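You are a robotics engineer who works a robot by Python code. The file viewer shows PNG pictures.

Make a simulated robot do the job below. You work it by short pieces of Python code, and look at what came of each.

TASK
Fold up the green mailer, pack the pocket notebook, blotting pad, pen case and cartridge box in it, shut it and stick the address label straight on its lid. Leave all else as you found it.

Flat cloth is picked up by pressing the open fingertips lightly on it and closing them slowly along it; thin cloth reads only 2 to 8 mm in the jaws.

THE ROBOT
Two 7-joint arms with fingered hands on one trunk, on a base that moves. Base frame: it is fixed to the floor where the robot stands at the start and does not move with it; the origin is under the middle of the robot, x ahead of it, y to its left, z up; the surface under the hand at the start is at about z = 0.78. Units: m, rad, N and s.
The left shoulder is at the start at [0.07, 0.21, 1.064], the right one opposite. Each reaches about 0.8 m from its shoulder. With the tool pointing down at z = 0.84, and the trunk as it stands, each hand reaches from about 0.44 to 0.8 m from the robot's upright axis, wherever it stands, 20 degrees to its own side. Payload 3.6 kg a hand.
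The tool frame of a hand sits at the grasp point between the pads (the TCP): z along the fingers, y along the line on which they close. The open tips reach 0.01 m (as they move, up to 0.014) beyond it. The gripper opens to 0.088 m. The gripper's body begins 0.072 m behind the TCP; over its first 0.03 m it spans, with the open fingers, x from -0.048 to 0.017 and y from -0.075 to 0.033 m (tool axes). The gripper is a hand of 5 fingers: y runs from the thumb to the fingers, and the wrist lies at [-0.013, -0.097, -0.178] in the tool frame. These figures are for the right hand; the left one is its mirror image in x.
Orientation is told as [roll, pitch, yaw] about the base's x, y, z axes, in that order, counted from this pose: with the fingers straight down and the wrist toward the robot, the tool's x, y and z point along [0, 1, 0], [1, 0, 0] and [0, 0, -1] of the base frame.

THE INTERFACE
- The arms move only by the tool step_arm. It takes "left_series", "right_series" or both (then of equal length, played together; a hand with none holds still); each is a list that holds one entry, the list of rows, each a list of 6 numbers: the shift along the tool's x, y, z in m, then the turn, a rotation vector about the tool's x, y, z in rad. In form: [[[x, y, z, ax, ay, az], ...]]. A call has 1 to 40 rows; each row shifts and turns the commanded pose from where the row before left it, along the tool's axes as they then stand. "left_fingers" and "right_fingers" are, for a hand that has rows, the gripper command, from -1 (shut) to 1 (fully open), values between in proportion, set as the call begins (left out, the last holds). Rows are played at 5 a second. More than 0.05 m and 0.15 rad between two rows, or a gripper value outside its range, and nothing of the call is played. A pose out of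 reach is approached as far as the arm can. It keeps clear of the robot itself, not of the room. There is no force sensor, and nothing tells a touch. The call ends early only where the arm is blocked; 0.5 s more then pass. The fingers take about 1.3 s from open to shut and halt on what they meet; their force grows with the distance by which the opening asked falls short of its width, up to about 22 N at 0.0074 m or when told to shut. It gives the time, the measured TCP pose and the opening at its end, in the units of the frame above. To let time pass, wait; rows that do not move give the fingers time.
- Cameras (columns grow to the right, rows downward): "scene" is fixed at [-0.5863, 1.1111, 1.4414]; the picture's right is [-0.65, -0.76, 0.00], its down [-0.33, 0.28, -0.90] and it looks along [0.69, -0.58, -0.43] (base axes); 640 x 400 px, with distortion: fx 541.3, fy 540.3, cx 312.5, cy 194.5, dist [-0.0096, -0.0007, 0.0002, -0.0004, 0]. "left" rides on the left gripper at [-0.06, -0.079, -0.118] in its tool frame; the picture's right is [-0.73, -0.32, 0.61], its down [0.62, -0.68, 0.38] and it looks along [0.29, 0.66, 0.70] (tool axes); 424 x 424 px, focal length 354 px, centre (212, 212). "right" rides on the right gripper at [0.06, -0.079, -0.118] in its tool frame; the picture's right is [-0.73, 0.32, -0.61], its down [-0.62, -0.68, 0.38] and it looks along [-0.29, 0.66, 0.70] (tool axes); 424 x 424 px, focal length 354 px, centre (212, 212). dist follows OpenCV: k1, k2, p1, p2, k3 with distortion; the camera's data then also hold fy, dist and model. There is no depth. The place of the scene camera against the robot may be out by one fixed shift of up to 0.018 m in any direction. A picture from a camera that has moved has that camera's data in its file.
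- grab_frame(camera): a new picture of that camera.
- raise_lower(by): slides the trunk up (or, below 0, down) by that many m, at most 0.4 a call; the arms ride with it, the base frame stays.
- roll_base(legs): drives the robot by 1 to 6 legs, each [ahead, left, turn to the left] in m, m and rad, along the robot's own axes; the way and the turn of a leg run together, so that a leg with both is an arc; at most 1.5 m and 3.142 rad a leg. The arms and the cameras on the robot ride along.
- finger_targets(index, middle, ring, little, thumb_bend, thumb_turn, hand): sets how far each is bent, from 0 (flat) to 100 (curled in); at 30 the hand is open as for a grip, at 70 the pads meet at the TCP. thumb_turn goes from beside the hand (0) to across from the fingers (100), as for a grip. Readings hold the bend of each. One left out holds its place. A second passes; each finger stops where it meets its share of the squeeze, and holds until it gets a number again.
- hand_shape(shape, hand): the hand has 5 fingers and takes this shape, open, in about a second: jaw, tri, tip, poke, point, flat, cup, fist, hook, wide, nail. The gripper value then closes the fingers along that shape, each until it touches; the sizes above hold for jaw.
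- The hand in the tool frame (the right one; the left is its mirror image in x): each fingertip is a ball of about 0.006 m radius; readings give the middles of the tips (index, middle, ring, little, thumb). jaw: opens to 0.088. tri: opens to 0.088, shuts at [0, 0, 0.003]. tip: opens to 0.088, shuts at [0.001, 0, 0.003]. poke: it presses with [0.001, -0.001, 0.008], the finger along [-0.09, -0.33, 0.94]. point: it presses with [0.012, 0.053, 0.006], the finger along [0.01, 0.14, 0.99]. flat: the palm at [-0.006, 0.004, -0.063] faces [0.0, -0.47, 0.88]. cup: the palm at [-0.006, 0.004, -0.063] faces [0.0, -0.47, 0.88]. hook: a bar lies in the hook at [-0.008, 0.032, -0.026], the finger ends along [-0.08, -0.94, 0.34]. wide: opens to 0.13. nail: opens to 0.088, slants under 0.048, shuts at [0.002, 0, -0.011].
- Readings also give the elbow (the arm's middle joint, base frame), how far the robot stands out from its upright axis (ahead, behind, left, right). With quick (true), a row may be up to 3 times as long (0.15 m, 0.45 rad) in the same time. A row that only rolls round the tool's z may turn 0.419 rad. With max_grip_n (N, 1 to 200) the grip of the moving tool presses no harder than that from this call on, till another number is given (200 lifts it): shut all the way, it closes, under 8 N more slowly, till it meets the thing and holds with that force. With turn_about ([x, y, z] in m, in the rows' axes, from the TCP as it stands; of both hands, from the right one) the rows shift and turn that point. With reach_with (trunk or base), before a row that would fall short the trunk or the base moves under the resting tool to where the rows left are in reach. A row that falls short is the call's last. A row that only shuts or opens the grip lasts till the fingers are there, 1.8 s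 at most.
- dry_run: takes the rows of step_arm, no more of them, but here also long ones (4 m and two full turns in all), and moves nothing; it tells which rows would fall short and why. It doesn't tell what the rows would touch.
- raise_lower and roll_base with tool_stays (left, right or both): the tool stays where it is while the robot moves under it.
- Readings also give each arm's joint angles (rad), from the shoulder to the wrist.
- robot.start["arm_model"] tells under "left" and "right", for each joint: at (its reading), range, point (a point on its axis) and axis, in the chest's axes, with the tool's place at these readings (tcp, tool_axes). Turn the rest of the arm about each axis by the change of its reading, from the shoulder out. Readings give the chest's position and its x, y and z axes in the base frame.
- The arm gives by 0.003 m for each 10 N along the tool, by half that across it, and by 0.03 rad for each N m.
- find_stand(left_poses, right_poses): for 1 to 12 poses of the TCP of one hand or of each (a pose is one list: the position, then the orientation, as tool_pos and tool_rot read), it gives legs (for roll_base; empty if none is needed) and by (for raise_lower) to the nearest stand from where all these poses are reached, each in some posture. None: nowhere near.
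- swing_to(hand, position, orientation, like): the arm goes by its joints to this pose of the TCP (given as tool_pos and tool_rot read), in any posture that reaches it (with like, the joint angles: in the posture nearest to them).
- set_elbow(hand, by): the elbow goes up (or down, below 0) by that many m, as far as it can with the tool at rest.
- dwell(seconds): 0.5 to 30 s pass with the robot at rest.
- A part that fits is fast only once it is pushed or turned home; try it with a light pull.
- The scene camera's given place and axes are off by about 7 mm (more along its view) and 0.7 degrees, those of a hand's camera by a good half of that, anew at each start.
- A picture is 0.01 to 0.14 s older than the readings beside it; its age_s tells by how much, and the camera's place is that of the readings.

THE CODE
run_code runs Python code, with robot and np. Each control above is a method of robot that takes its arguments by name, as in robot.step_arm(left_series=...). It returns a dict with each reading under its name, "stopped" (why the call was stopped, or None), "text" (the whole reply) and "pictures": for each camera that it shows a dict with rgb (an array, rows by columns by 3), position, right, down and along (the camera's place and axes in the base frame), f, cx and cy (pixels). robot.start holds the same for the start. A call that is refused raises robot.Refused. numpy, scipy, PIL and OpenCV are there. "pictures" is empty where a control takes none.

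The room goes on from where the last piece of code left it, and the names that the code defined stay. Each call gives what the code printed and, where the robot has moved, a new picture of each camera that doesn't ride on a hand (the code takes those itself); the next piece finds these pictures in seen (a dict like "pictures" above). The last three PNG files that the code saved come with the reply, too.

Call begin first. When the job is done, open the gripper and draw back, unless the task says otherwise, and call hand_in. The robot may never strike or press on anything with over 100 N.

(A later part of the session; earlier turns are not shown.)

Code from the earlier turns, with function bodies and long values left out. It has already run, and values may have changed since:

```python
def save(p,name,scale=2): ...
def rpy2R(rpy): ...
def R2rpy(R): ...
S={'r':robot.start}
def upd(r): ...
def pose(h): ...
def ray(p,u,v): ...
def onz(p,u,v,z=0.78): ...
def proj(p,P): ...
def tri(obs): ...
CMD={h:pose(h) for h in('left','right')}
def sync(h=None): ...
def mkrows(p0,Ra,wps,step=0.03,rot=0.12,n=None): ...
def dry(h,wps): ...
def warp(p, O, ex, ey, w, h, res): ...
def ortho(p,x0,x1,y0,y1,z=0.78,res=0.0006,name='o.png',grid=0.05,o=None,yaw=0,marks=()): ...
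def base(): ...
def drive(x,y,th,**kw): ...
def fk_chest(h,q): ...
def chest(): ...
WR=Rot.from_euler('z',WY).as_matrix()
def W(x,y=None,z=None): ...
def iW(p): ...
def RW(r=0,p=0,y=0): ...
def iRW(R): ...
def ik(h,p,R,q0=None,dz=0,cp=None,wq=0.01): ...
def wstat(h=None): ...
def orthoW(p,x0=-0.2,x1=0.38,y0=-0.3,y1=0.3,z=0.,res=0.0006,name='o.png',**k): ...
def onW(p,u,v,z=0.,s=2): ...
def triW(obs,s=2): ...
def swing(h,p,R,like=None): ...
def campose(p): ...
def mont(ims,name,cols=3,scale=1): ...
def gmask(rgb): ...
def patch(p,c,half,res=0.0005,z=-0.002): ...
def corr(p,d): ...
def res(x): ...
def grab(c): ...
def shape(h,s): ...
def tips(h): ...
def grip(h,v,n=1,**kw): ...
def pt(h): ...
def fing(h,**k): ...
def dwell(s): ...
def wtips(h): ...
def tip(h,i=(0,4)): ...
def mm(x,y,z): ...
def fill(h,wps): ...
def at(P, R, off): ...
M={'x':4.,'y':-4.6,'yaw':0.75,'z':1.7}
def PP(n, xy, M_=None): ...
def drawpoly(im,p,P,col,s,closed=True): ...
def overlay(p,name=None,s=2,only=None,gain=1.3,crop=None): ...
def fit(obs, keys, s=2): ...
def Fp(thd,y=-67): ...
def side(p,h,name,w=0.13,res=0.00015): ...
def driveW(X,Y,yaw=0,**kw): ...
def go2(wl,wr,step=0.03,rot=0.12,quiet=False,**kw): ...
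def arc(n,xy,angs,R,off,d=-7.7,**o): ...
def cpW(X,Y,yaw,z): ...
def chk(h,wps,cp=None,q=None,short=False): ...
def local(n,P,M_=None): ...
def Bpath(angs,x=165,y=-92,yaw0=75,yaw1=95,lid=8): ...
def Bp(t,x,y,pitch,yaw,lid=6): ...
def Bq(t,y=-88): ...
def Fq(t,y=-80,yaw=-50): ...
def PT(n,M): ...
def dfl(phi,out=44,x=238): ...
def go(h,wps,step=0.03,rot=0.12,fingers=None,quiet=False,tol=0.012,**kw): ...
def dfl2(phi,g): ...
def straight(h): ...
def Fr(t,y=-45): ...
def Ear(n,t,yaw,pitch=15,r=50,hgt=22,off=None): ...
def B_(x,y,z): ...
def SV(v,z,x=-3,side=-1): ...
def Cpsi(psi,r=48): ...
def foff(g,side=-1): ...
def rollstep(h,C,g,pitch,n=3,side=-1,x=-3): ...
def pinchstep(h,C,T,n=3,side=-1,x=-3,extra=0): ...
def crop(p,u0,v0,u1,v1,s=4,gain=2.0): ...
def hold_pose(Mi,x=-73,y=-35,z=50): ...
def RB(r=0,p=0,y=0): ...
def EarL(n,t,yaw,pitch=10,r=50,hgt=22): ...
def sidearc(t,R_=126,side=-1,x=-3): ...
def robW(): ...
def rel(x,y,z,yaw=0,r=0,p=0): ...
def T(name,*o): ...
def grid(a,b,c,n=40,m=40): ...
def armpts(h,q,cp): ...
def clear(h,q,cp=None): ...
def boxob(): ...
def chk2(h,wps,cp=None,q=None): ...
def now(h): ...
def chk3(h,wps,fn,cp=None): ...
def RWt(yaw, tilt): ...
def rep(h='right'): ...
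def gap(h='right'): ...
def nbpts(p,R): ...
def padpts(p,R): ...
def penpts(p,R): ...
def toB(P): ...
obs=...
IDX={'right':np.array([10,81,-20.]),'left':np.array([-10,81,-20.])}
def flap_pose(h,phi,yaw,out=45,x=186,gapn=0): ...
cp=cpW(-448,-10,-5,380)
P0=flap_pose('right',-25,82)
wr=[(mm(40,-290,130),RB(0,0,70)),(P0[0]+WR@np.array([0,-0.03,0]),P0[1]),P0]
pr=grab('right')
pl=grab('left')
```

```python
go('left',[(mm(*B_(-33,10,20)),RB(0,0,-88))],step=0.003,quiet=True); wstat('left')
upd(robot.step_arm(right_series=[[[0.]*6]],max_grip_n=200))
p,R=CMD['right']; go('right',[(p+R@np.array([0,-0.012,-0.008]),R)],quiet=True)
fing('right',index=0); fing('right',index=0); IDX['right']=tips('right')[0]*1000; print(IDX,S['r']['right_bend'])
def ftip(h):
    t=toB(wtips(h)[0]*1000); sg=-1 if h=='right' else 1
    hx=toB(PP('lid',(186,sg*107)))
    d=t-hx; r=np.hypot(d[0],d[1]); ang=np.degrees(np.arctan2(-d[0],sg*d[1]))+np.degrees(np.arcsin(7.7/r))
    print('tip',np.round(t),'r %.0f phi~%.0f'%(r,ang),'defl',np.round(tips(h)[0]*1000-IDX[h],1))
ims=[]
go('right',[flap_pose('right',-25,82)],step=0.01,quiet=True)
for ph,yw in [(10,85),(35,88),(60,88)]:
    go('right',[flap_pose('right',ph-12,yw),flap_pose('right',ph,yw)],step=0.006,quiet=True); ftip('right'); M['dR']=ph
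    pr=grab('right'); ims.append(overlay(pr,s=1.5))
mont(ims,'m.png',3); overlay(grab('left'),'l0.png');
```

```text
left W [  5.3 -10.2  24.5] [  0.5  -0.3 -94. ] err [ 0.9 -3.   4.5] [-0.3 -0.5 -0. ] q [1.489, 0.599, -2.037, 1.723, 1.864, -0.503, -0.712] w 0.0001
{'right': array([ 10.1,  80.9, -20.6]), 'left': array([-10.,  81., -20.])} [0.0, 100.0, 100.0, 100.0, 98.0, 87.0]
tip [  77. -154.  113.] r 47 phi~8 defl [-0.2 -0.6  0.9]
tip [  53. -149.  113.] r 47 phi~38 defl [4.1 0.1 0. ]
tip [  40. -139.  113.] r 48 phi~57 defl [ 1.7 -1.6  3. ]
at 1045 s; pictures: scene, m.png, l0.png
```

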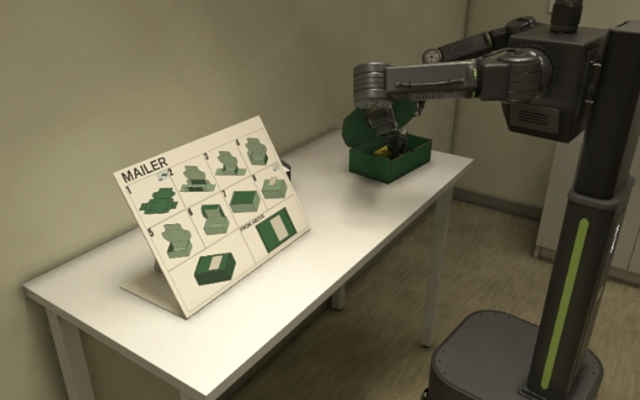

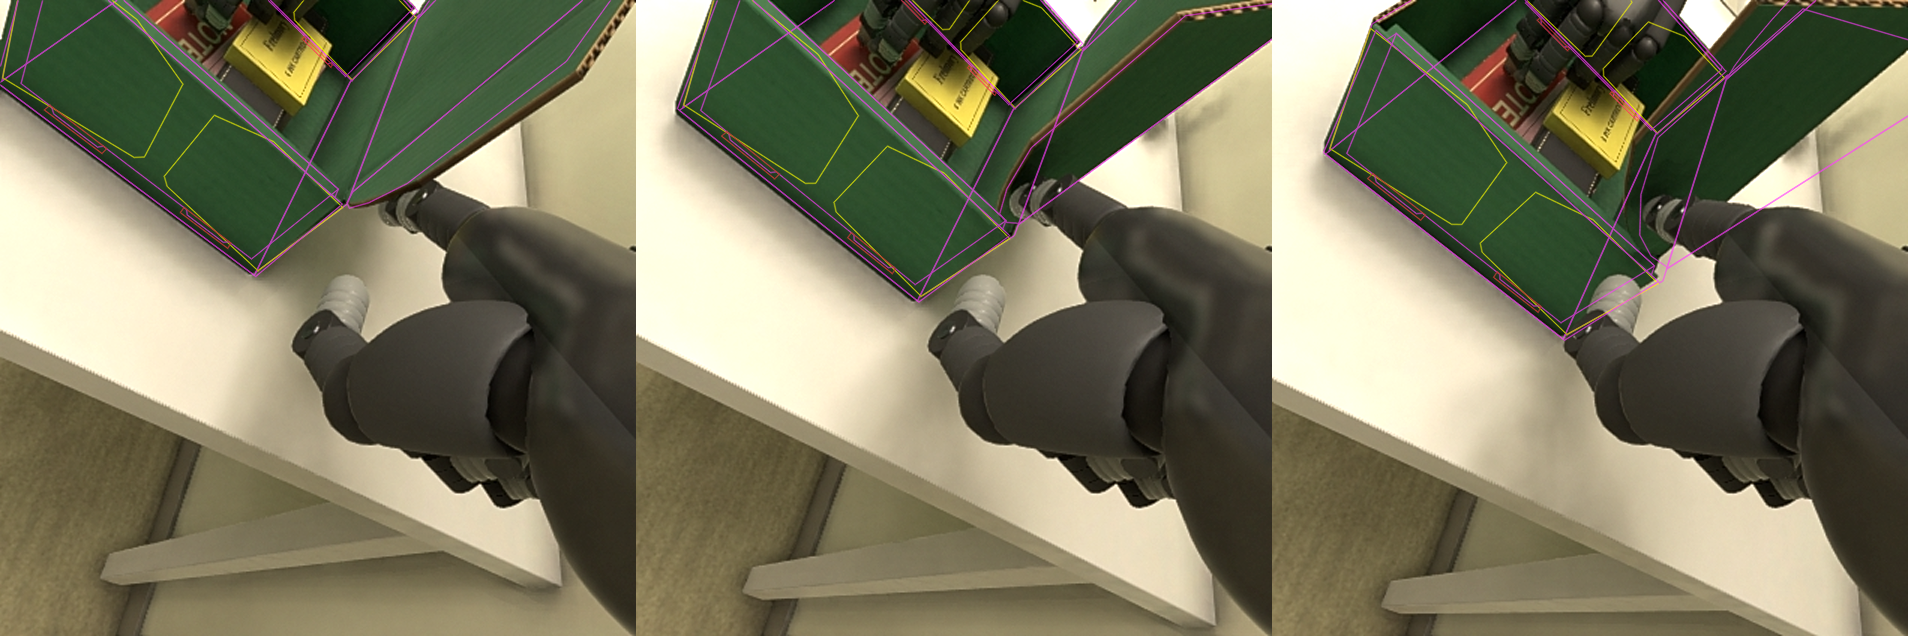

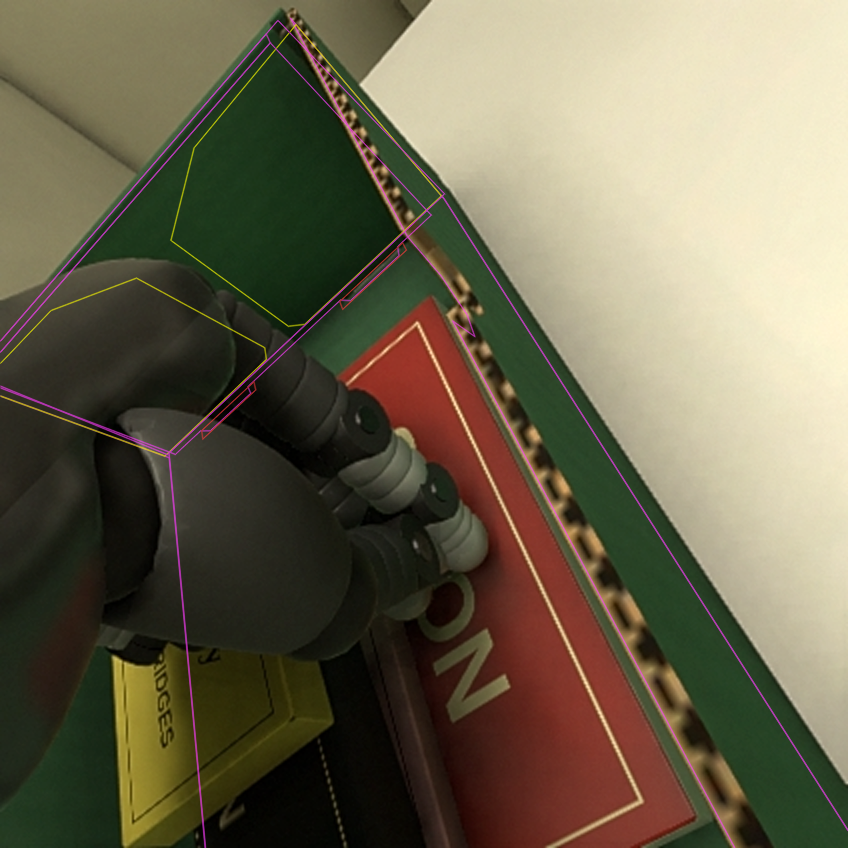

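```python
obs=[(pr,'dR',(204,-171),1657-1272,131),(pr,'dR',[(204,-171),(255,-171)],1750-1272,15),(pr,'lid',[(146,-107),(284,-107)],1720-1272,180),(pr,'lid',[(146,-107),(284,-107)],1905-1272,25)]
fit(obs,['lid','dR','B'],s=1.5)
overlay(pr,'r0.png',only=['lid','dR','B','oR','tuck']); save(grab('scene'),'s0.png')
```

```text
{'lid': -9.8, 'dR': 47.0, 'B': 100.2} res [-20.8   5.8  -1.9  -4.5 -12.2]
at 1046 s; pictures: r0.png, s0.png
```

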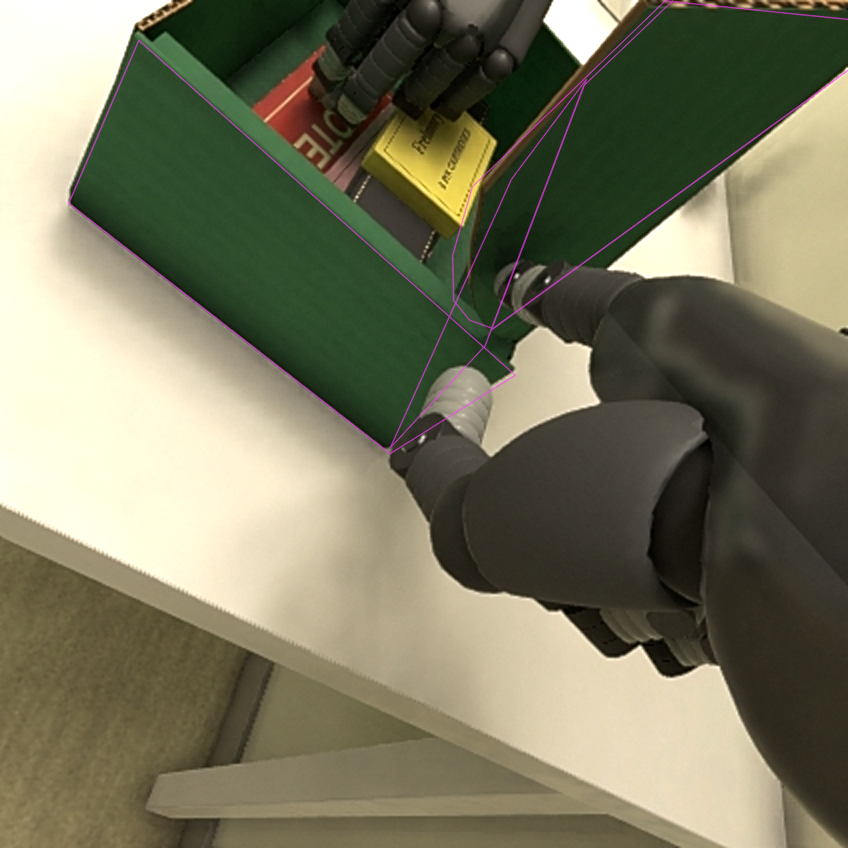

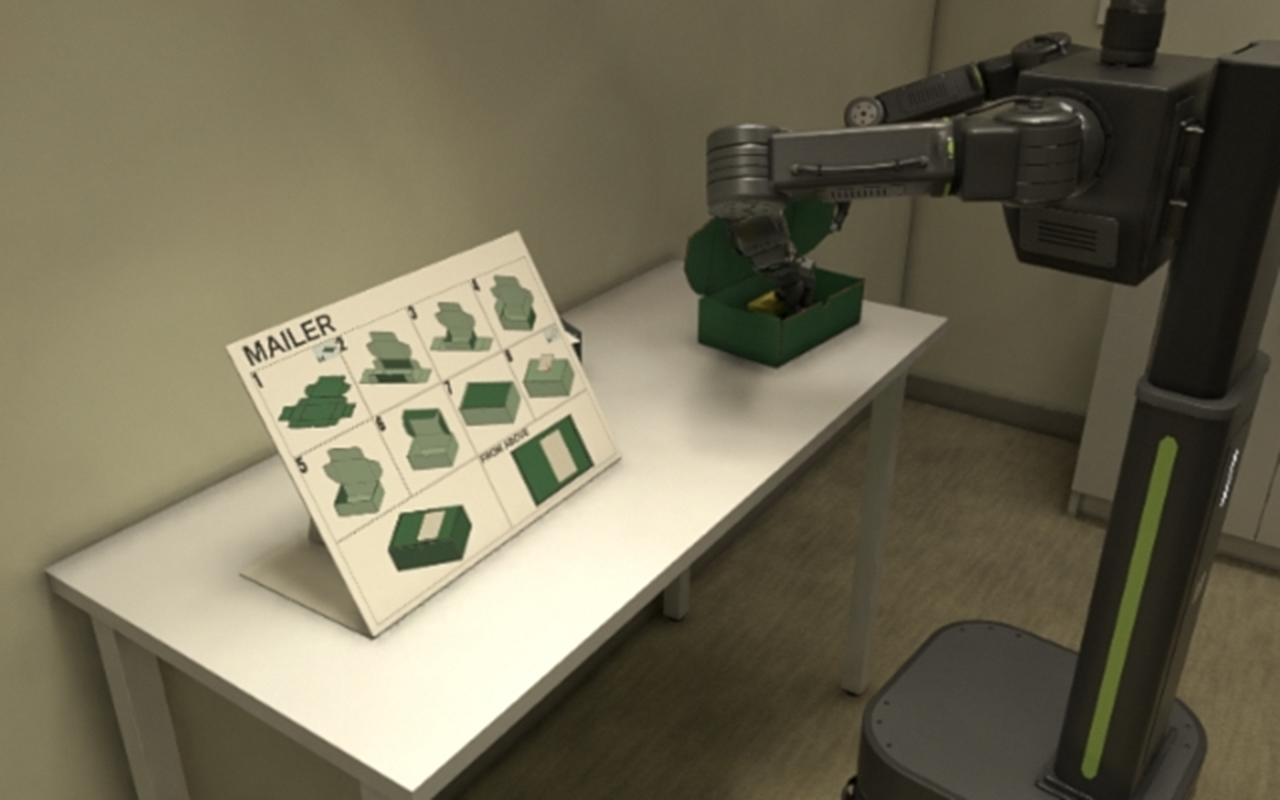

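```python
M.update(B=89.5,lid=10,dR=50)
obs=[(pr,'dR',(255,-171),645,3),(pr,'dR',[(204,-171),(255,-171)],560,95),(pr,'lid',[(146,-107,-1.7),(284,-107,-1.7)],620,255),(pr,'lid',[(146,-107,-1.7),(284,-107,-1.7)],846,72)]
fit(obs,['lid','dR'])
a=overlay(pr,only=['lid','dR','B','oR','tuck']); M1=dict(M)
ims=[a]
for ph,yw,ld in [(70,86,M1['lid']),(85,82,M1['lid']-2),(100,78,M1['lid']-4)]:
    M['lid']=ld
    go('right',[flap_pose('right',ph,yw,out=44,x=188)],step=0.005,quiet=True); ftip('right'); M['dR']=ph
    pr=grab('right'); ims.append(overlay(pr,only=['lid','dR','B','oR','tuck']))
mont(ims,'m.png',2,0.8)
```

```text
{'lid': 7.2, 'dR': 52.4} res [-4.8  2.  -0.8 -7.3 -3.6]
tip [  24. -130.  113.] r 49 phi~71 defl [ 5.7 -0.7 -1.3]
tip [  21. -114.  120.] r 49 phi~91 defl [ 7.   4.3 -6.6]
tip [  21. -105.  117.] r 50 phi~102 defl [ 7.1  1.3 -2.3]
at 1050 s; pictures: scene, m.png
```

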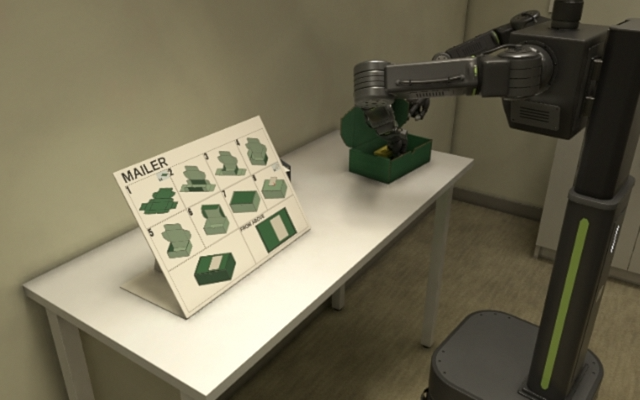

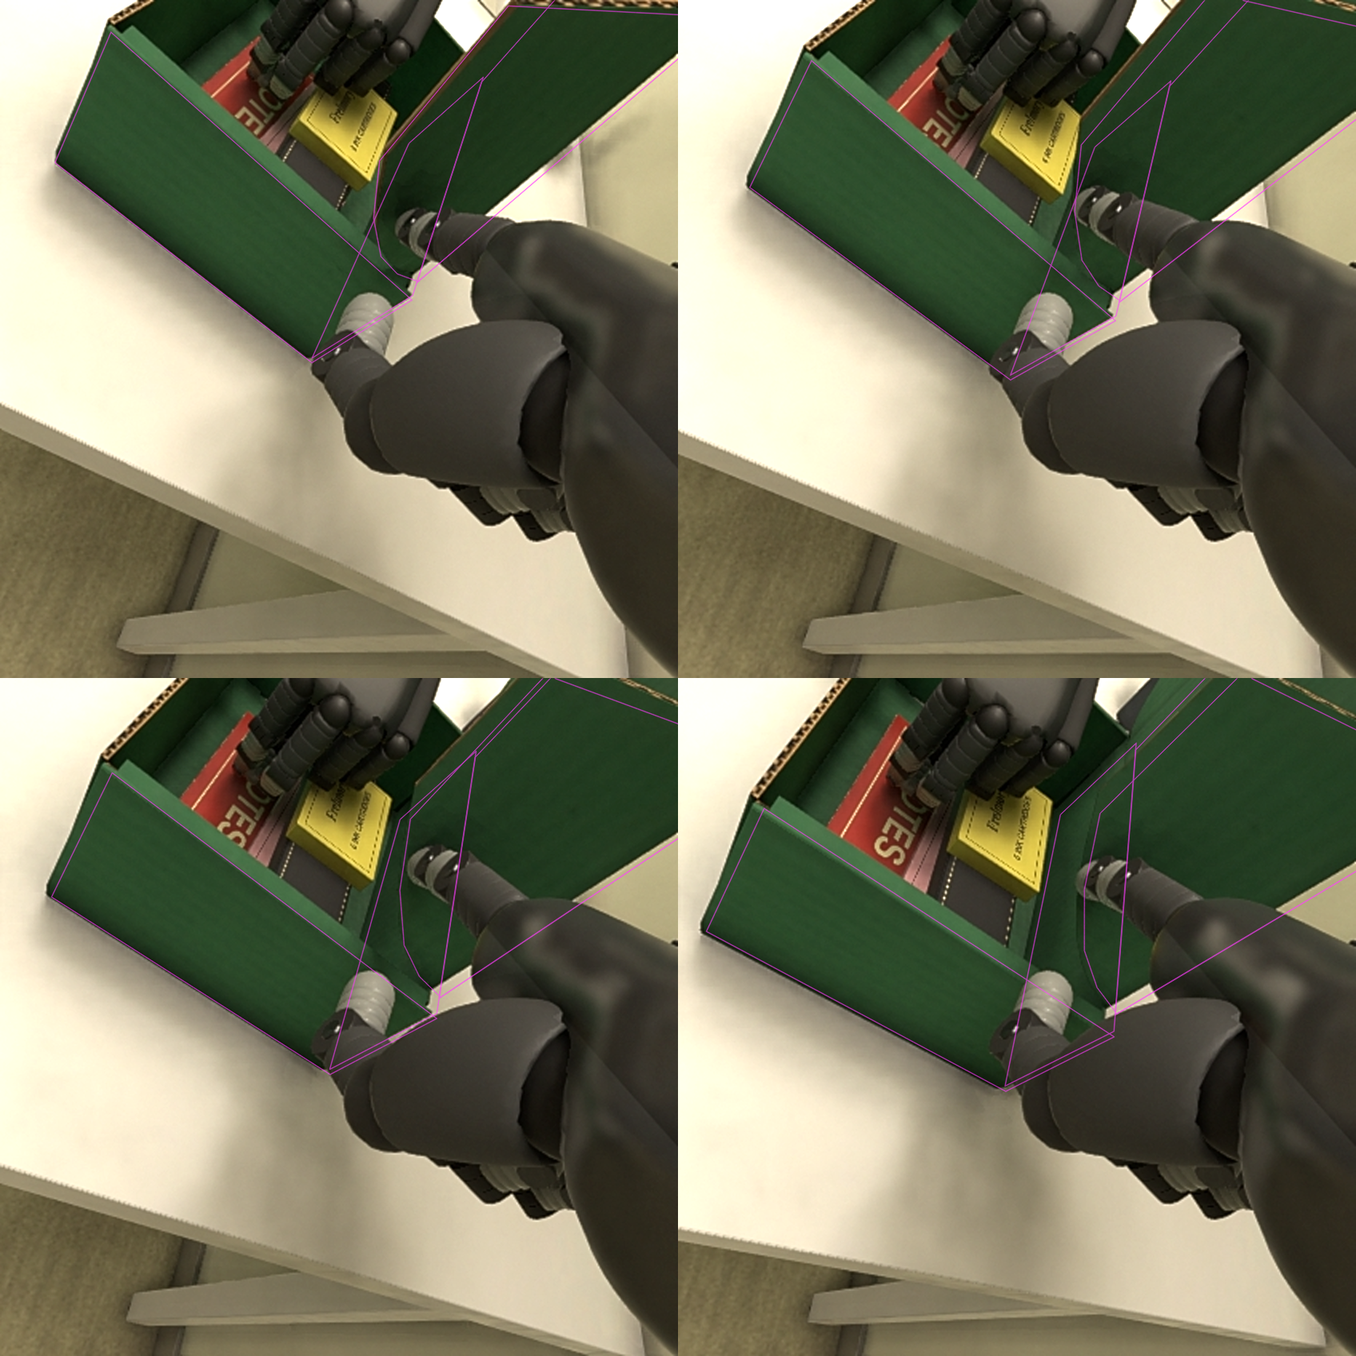

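```python
ims=[]
for ph,yw,ld in [(112,70,2),(126,60,0)]:
    M['lid']=ld
    go('right',[flap_pose('right',ph,yw,out=39,x=192)],step=0.004,rot=0.06,quiet=True); ftip('right'); M['dR']=ph
    pr=grab('right'); ims.append(overlay(pr,only=['lid','dR','B','oR','tuck']))
go('right',[flap_pose('right',100,70,out=42,x=192),flap_pose('right',70,75,out=48,x=192)],step=0.006,quiet=True)
p,R=CMD['right']; go('right',[(p+R@np.array([0,-0.04,-0.03]),R)],quiet=True); M['dR']=88
pr=grab('right'); ims.append(overlay(pr,only=['lid','dR','B','oR','tuck'])); ims.append(overlay(grab('left')))
mont(ims,'m.png',2,0.8); overlay(pr,'r0.png')
```

```text
tip [  38. -109.  115.] r 34 phi~100 defl [-7.5 -7.1  5.7]
tip [ 35. -94. 117.] r 40 phi~120 defl [ 0. -5.  4.]
at 1057 s; pictures: scene, m.png, r0.png
```

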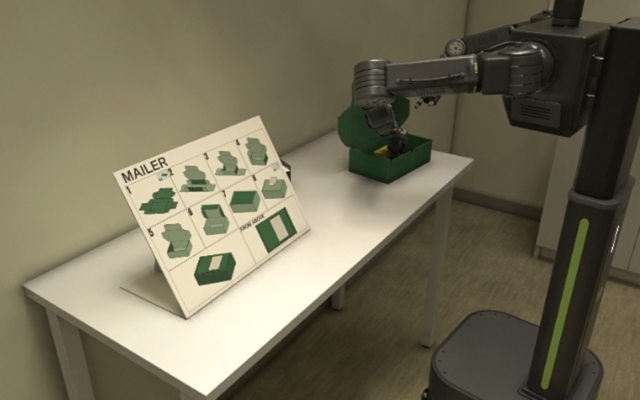

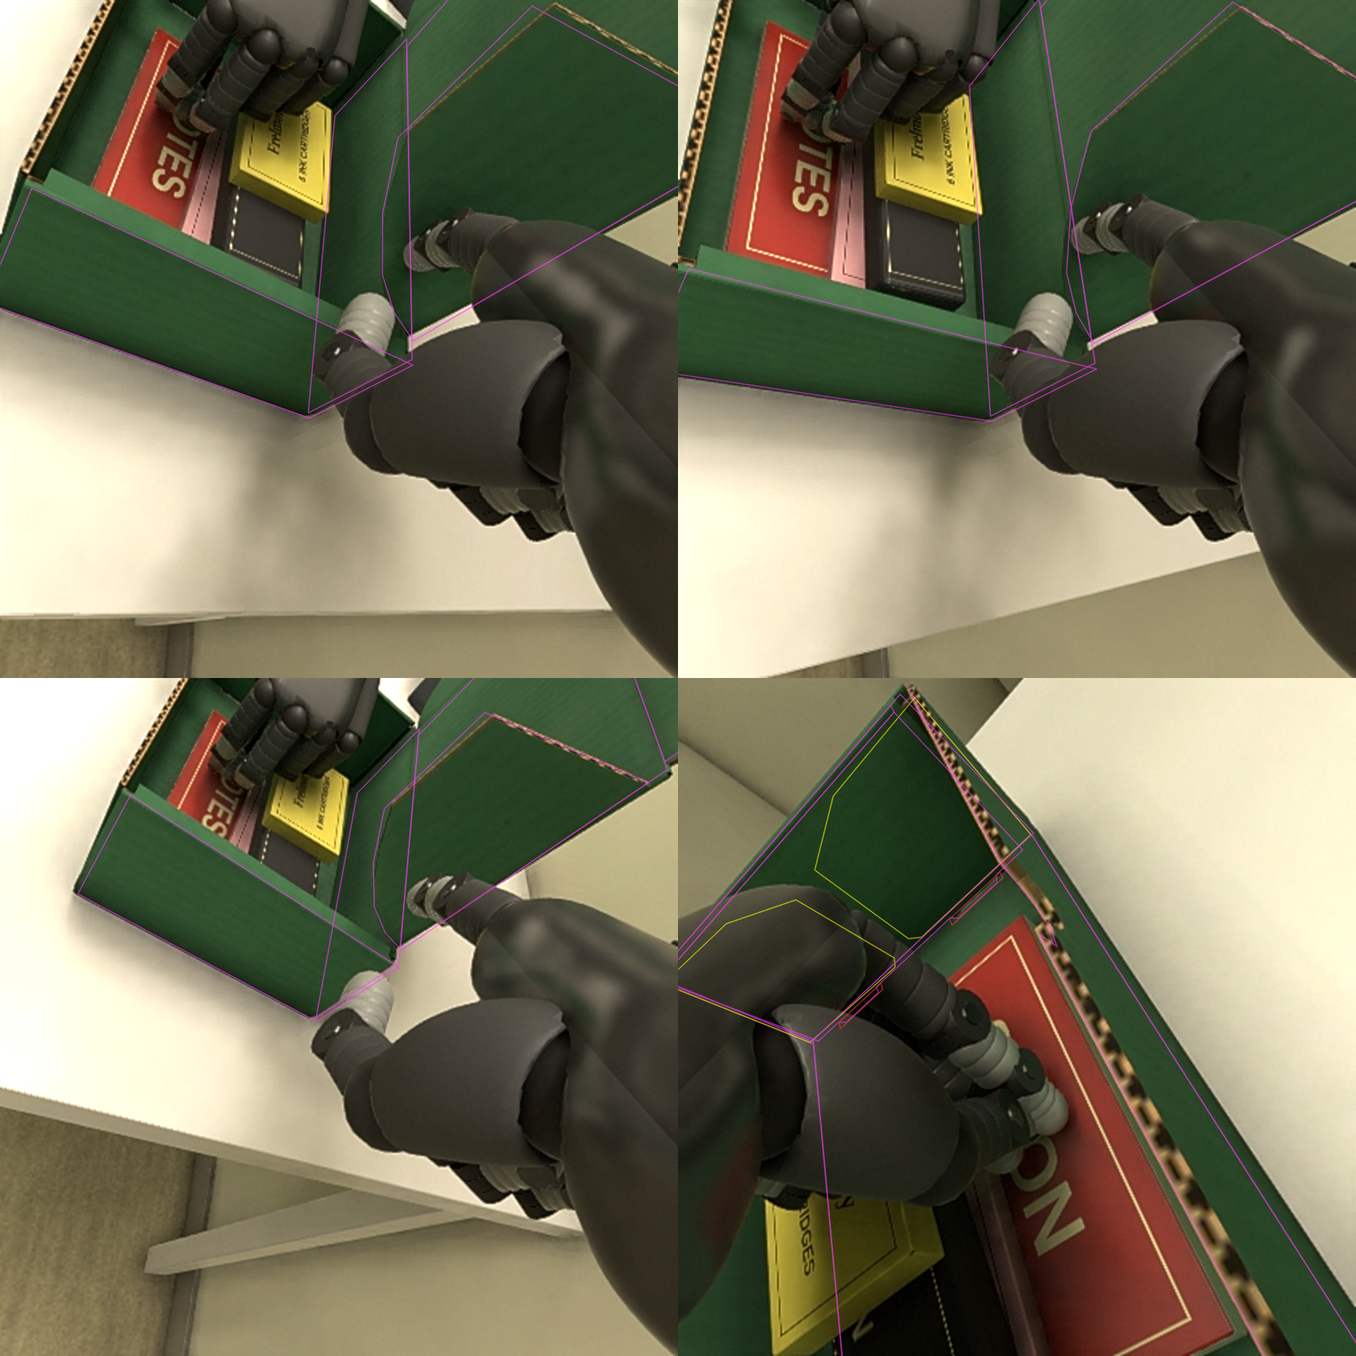

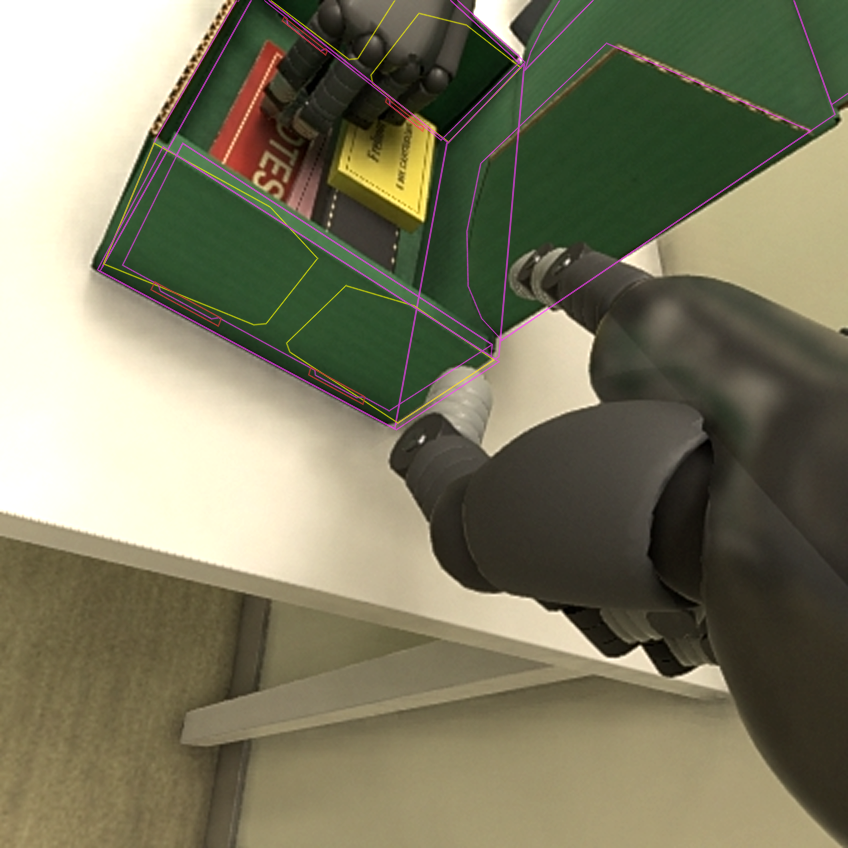

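```python
boxob()
go('left',[(mm(*B_(-35,10,60)),RB(0,0,-88)),(mm(*B_(-45,20,130)),RB(0,0,-80)),(mm(*B_(-50,200,140)),RB(0,0,-60))],step=0.02,quiet=True)
IDX['left']=straight('left')
go('right',[(mm(*B_(-40,-220,130)),RB(0,0,45))],quiet=True); shape('right','tri'); grip('right',0,n=2)
wr=[(mm(*B_(-74,-100,130)),RB(0,0,20)),(mm(*B_(-74,-40,115)),RB(0,0,3))]; chk2('right',wr+[(mm(*B_(-74,-40,55)),RB(0,0,3))])
M['dL']=0
P0=flap_pose('left',-28,82)
wl=[(mm(*B_(30,280,135)),RB(0,0,-70)),(P0[0]+WR@np.array([0,0.03,0]),P0[1]),P0]; chk2('left',wl)
```

```text
fingers [6.0, 100.0, 100.0, 100.0, 98.0, 87.0] 0.0346 [[-9.3, 74.6, -12.5], [7.5, -6.2, -49.1], [21.6, -7.8, -54.0], [30.4, -8.1, -56.3], [-14.6, 26.1, -22.6]]
[ -48. -112.  130.] [ 0.  0. 14.] [ 1.75  0.68 -2.06  2.37  0.7  -1.16  1.63] 0.000 0.000 m0.15 {'box': (36, 'kn')}
[-42. -53. 115.] [ 0.  0. -3.] [ 1.95  0.18 -2.24  2.21  0.87 -1.19  2.23] 0.000 0.000 m0.22 {'box': (53, 'kn')}
[-42. -53.  55.] [ 0.  0. -3.] [ 1.73  0.19 -2.27  2.13  0.69 -1.26  2.23] 0.000 0.000 m0.16 {'box': (32, 'body')}
[ 95. 255. 135.] [  0.   0. -76.] [ 1.33  1.15 -1.47  1.5   2.04 -1.07 -1.07] 0.000 0.000 m0.34 {}
[158. 216. 103.] [  0.   0. -88.] [ 1.37  0.8  -1.56  1.02  2.17 -1.21 -1.41] 0.000 0.000 m0.20 {'box': (40, 'kn')}
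[158. 186. 103.] [  0.   0. -88.] [ 1.36  0.77 -1.55  1.07  2.14 -1.17 -1.34] 0.000 0.000 m0.24 {'box': (18, 'kn')}
at 1070 s; pictures: scene
```

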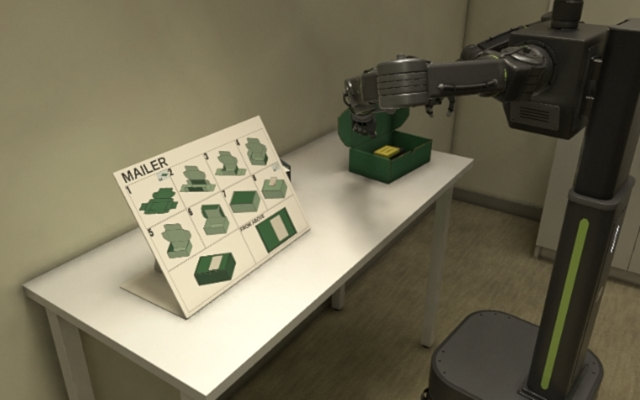

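```python
fing('left',index=0); IDX['left']=tips('left')[0]*1000; print(IDX)
go('right',wr,quiet=True); pr=grab('right'); overlay(pr,'r0.png')
P0=flap_pose('left',-28,82)
go('left',[(mm(*B_(30,280,135)),RB(0,0,-70)),(P0[0]+WR@np.array([0,0.03,0]),P0[1]),P0],quiet=True); wstat(); pl=grab('left'); overlay(pl,'l0.png');
```

```text
{'right': array([ 10.1,  80.9, -20.6]), 'left': array([-10.3,  82.1, -22.5])}
left W [160.7 193.6  92.6] [ -0.2   0.2 -88.2] err [ 2.  -0.1 -0.4] [ 0.2  0.2 -0.3] q [1.499, 0.749, -1.859, 1.033, 2.379, -1.086, -1.454] w 0.0419
right W [-43.1 -51.6 113.2] [-0.3  0.2 -2.8] err [-1.5  1.  -1.8] [-0.3  0.2  0.2] q [1.709, 0.328, -2.035, 2.229, 0.791, -1.412, 2.044] w 0.0436
at 1075 s; pictures: scene, r0.png, l0.png
```

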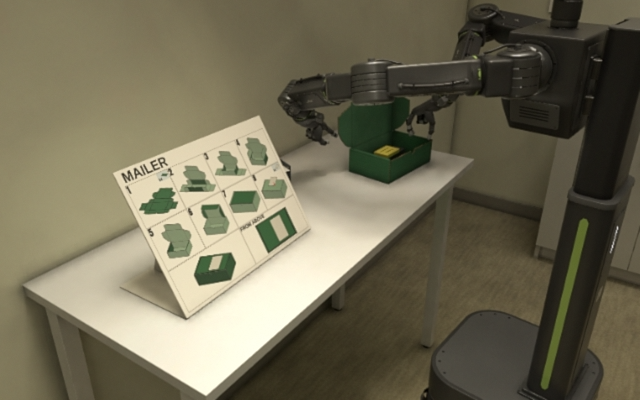

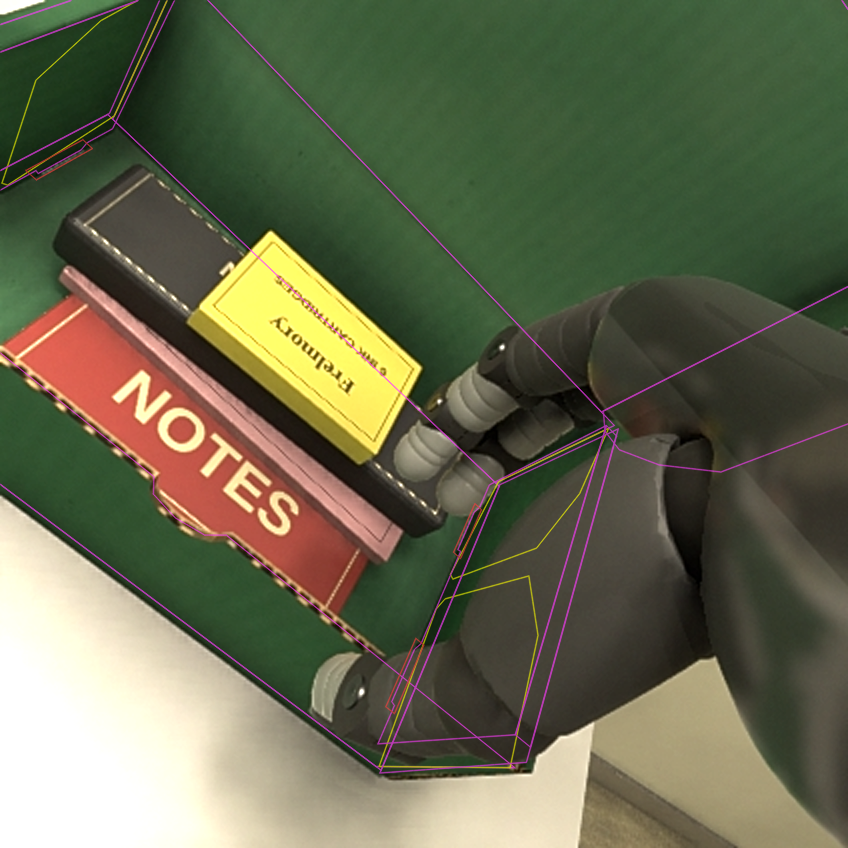

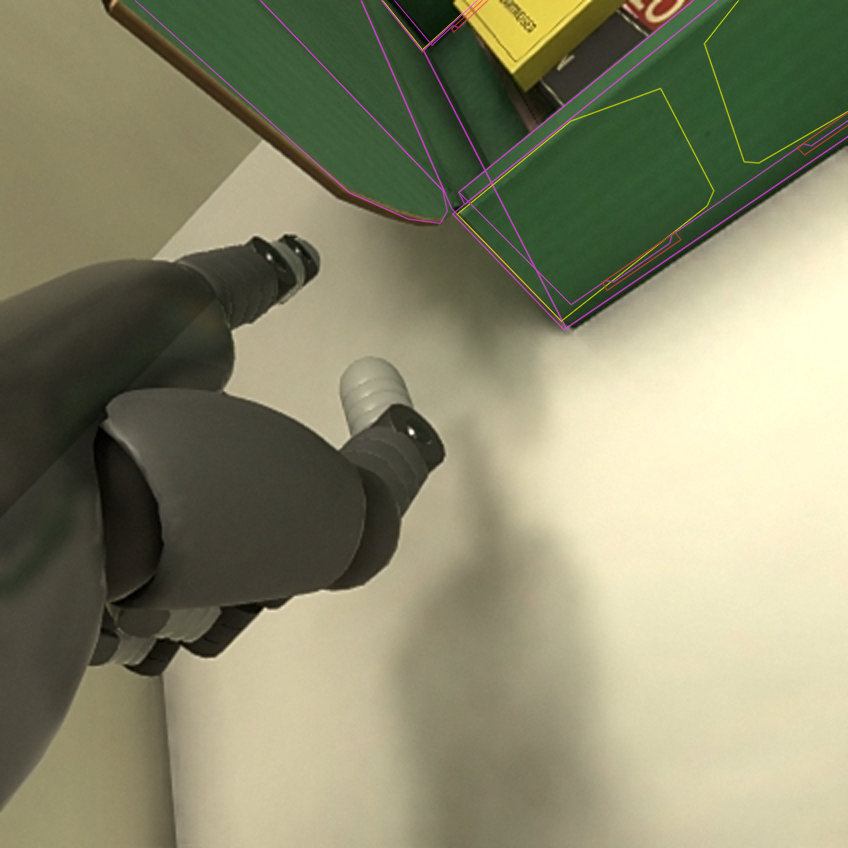

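```python
go('right',[(mm(*B_(-74,-45,56)),RB(0,0,4))],step=0.012,quiet=True); grip('right',-1); 
go('right',[(mm(*B_(-74,-45,53)),RB(0,0,4))],step=0.003,quiet=True); wstat('right'); a=overlay(grab('right'))
ims=[a]
seq=[(-2,85,0,45,188),(10,85,0,45,188),(23,86,3,45,188),(35,88,5,45,188),(48,88,7,45,188),(60,88,7,44,188),(72,86,7,44,188),(85,82,5,43,190),(100,78,3,42,190)]
for i,(ph,yw,ld,out,x) in enumerate(seq):
    M['lid']=ld
    go('left',[flap_pose('left',ph,yw,out=out,x=x)],step=0.005,quiet=True); M['dL']=ph
    if i in(3,6,8): ftip('left'); pl=grab('left'); ims.append(overlay(pl,only=['lid','dL','B','oL','tuck','F']))
mont(ims,'m.png',2,0.8); wstat()
```

```text
right W [-42.7 -55.2  53.8] [ 0.1 -0.1 -1.8] err [-0.6  2.5  0.8] [ 0.1 -0.1  0.2] q [1.691, 0.25, -2.227, 2.164, 0.656, -1.293, 2.176] w 0.0002
tip [ 55. 151. 110.] r 46 phi~28 defl [ 4.2 -3.1  3.7]
tip [ 36. 133. 110.] r 41 phi~62 defl [ 5.6 -4.3  4.5]
tip [ 27. 103. 122.] r 44 phi~105 defl [-2.8  3.6 -2.9]
left W [ 77.3 165.9  95.7] [ -0.3  -0.2 -83.7] err [ 0.6 -0.1  0.4] [-0.3  0.3  0.3] q [1.614, 0.974, -1.997, 1.6, 2.217, -0.785, -1.121] w 0.0449
right W [-45.4 -57.8  53.7] [-0.1  0.1 -1.7] err [-3.3 -0.1  0.7] [-0.1  0.1  0.3] q [1.676, 0.248, -2.239, 2.152, 0.641, -1.288, 2.18] w 0.0002
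at 1091 s; pictures: scene, m.png
```

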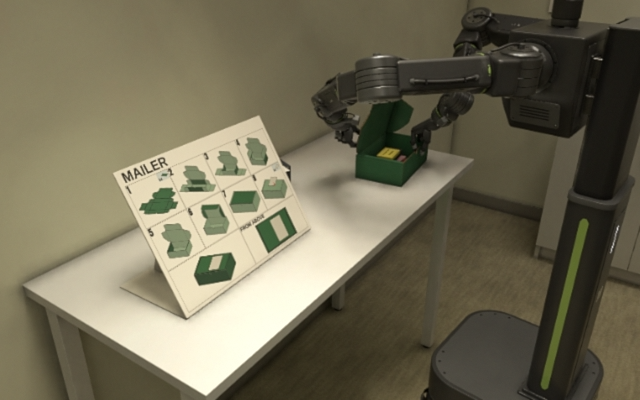

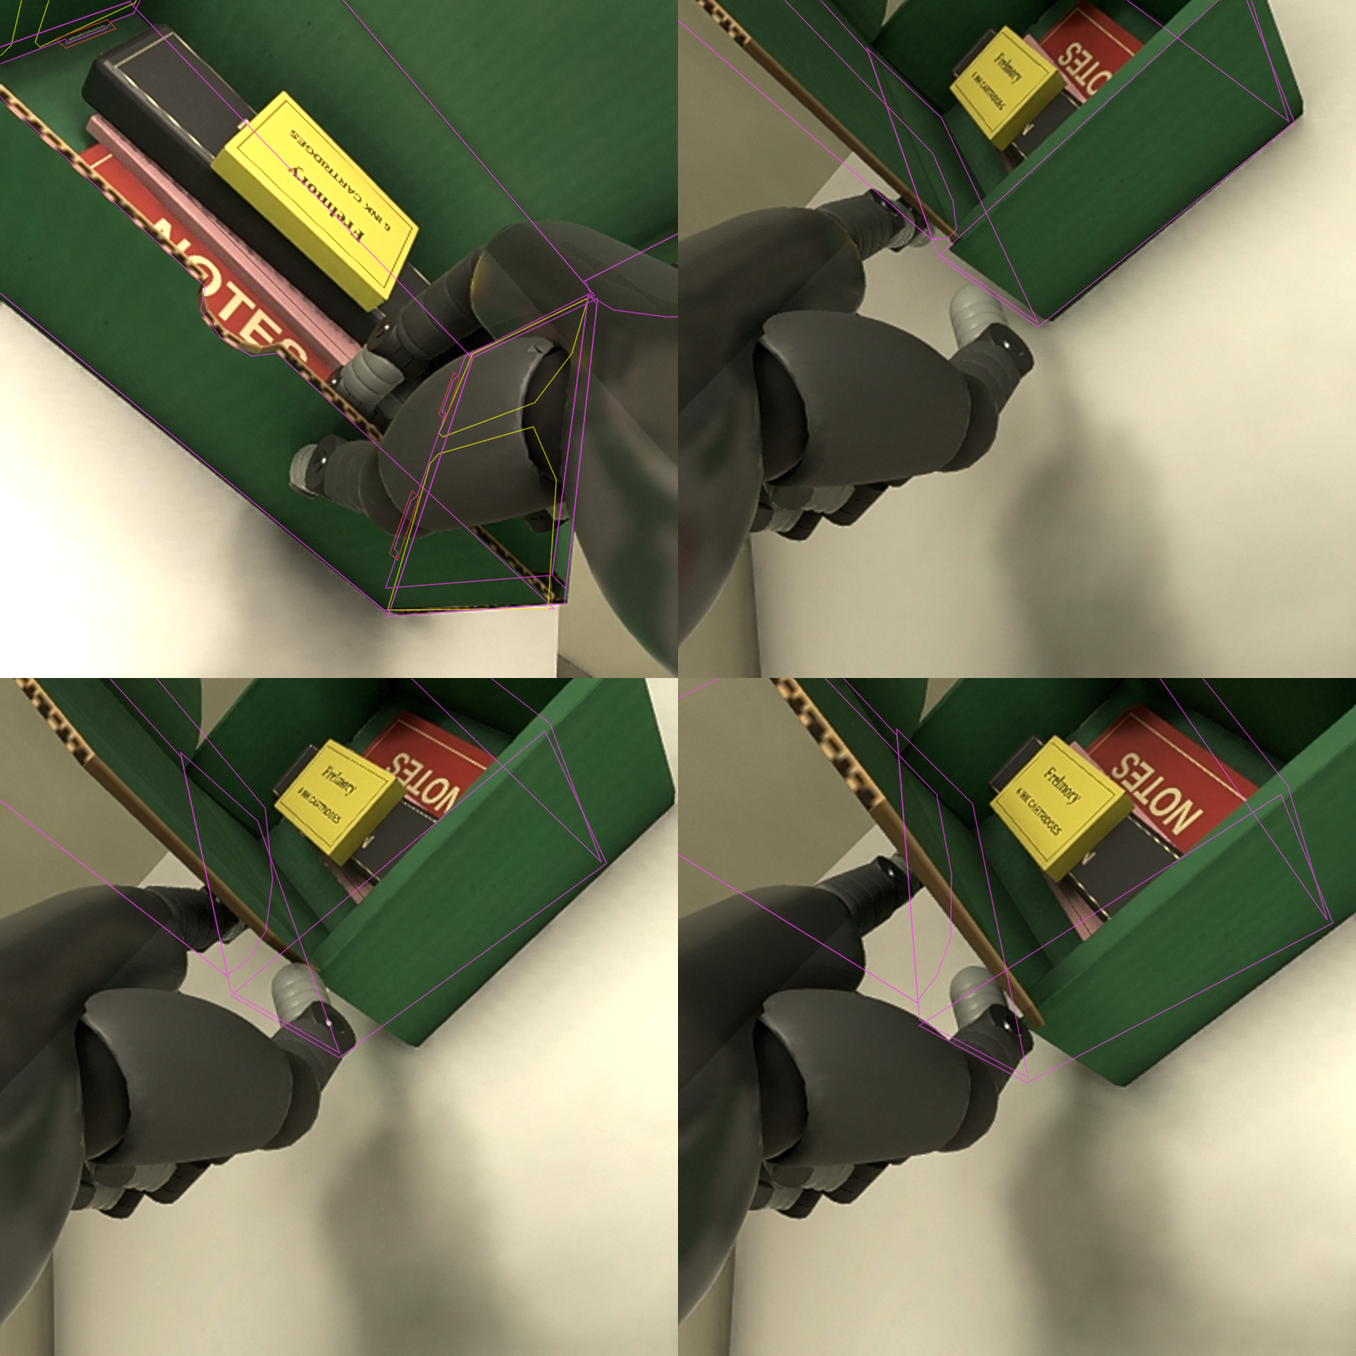

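```python
p,R=CMD['left']; go('left',[(p+WR@np.array([0.02,0.01,0]),R),(p+WR@np.array([0.02,0.08,0.02]),R)],step=0.01,quiet=True)
grip('right',0,n=4); p,R=CMD['right']; go('right',[(p+[0,0,0.07],RB(0,0,20))],step=0.015,quiet=True)
go('left',[(mm(20,230,130),RW(0,0,-60))],quiet=True)
M.update(dL=0,lid=0); c=np.array(B_(-74,-45,0)); M['yaw']+=20; d=c-B_(-74,-45,0); M['x']+=d[0]; M['y']+=d[1]
pr=grab('right'); pl=grab('left'); overlay(pl,'l0.png'); overlay(pr,'r0.png'); wstat()
```

```text
left W [ 21.3 229.7 129. ] [  0.   -0.2 -60.3] err [ 1.3 -0.3 -1. ] [-0.1 -0.1 -0.3] q [1.756, 1.379, -2.03, 2.005, 1.792, -0.707, -0.504] w 0.0403
right W [-42.8 -57.6 120. ] [-0.3  0.  13.8] err [-0.6 -0.  -3. ] [-0.3 -0.1 -0.2] q [1.888, 0.368, -2.194, 2.276, 0.733, -1.093, 1.895] w 0.0438
at 1099 s; pictures: scene, l0.png, r0.png
```

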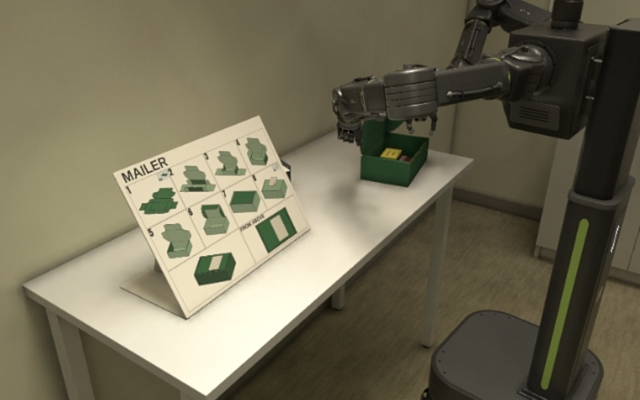

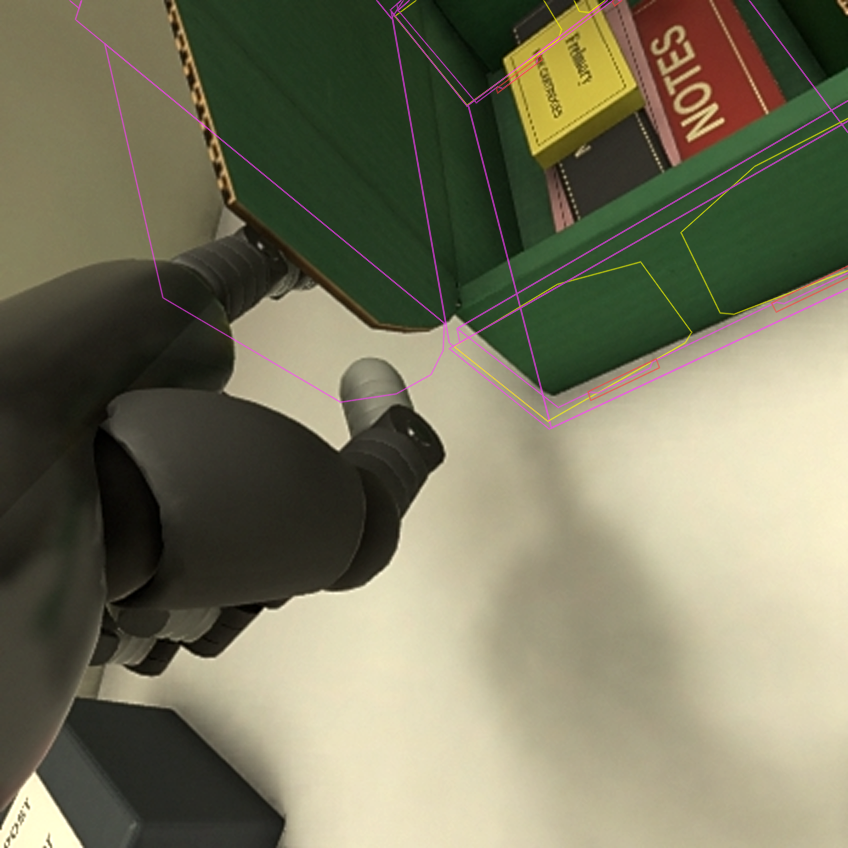

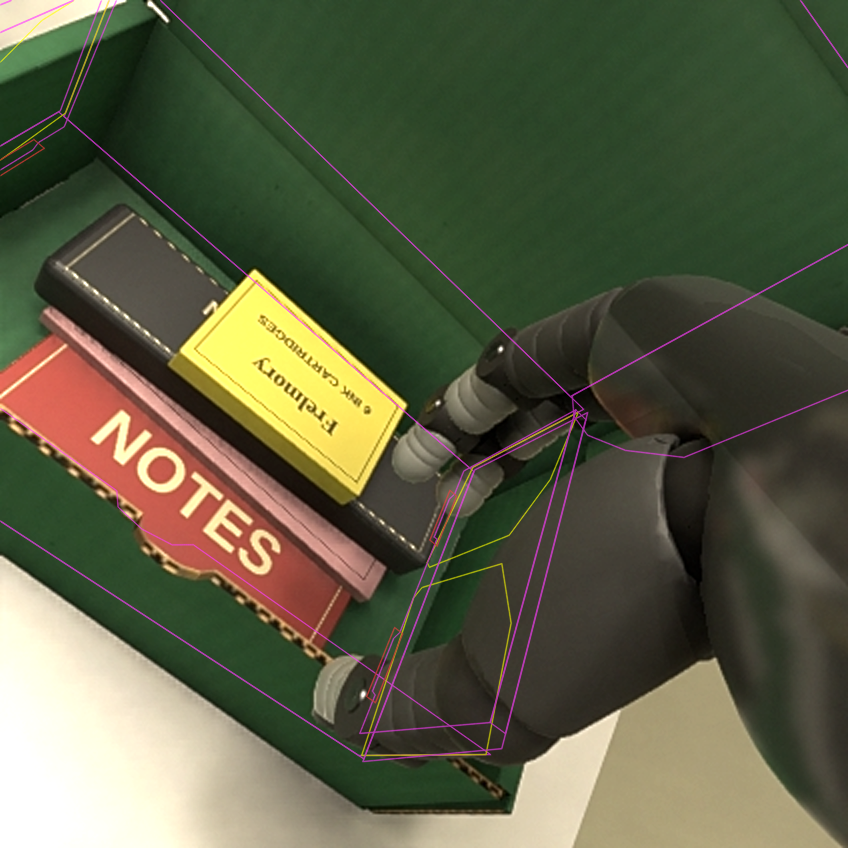

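```python
obs=[(pr,'F',(-144,11),140,514),(pr,'F',(-144,-11),216,572),(pr,'base',(-73.7,-118,-1.7),366,811),(pr,'base',(72,110),98,158),(pr,'dL',(146,107),167,21),(pr,'F',[(-144,-11),(-144,-115)],500,790),
(pl,'base',(73.7,118,-1.7),553,394),(pl,'dL',(204,171),236,202),(pl,'dL',[(204,171),(255,171)],178,0),(pl,'lid',[(146,107),(284,107)],270,90),(pl,'base',[(-70,118,-1.7),(70,118,-1.7)],846,262)]
M['dL']=15; fit(obs,['x','y','yaw','F','lid','dL']); boxob()
mont([overlay(pl),overlay(pr)],'m.png',2)
print([np.round(toB(onW(pr,u,v,0.049)*1000)) for u,v in [(253,269),(406,404),(357,497),(179,353)]])
print('nb',[np.round(toB(onW(pr,u,v,0.012)*1000)) for u,v in [(0,372),(50,336),(322,655),(356,595)]],'pad',[np.round(toB(onW(pr,u,v,0.018)*1000)) for u,v in [(45,310),(372,598)]])
```

```text
{'x': 13.3, 'y': -13.5, 'yaw': 8.7, 'F': 93.5, 'lid': -22.9, 'dL': 60.3} res [  4.9  -0.3   1.7   0.1  -5.7  10.9  13.2   4.8  17.8   7.7  -6.3  -8.6
  -2.7  59.9 -17.4  33.4  52.1  -0.1]
[array([37., 41., 49.]), array([ 44., -33.,  49.]), array([ -4., -37.,  49.]), array([-11.,  36.,  49.])]
nb [array([-35.,  71.,  12.]), array([-15.,  71.,  12.]), array([-38., -70.,  12.]), array([-11., -70.,  12.])] pad [array([-12.,  77.,  18.]), array([-11., -73.,  18.])]
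at 1099 s; pictures: m.png
```

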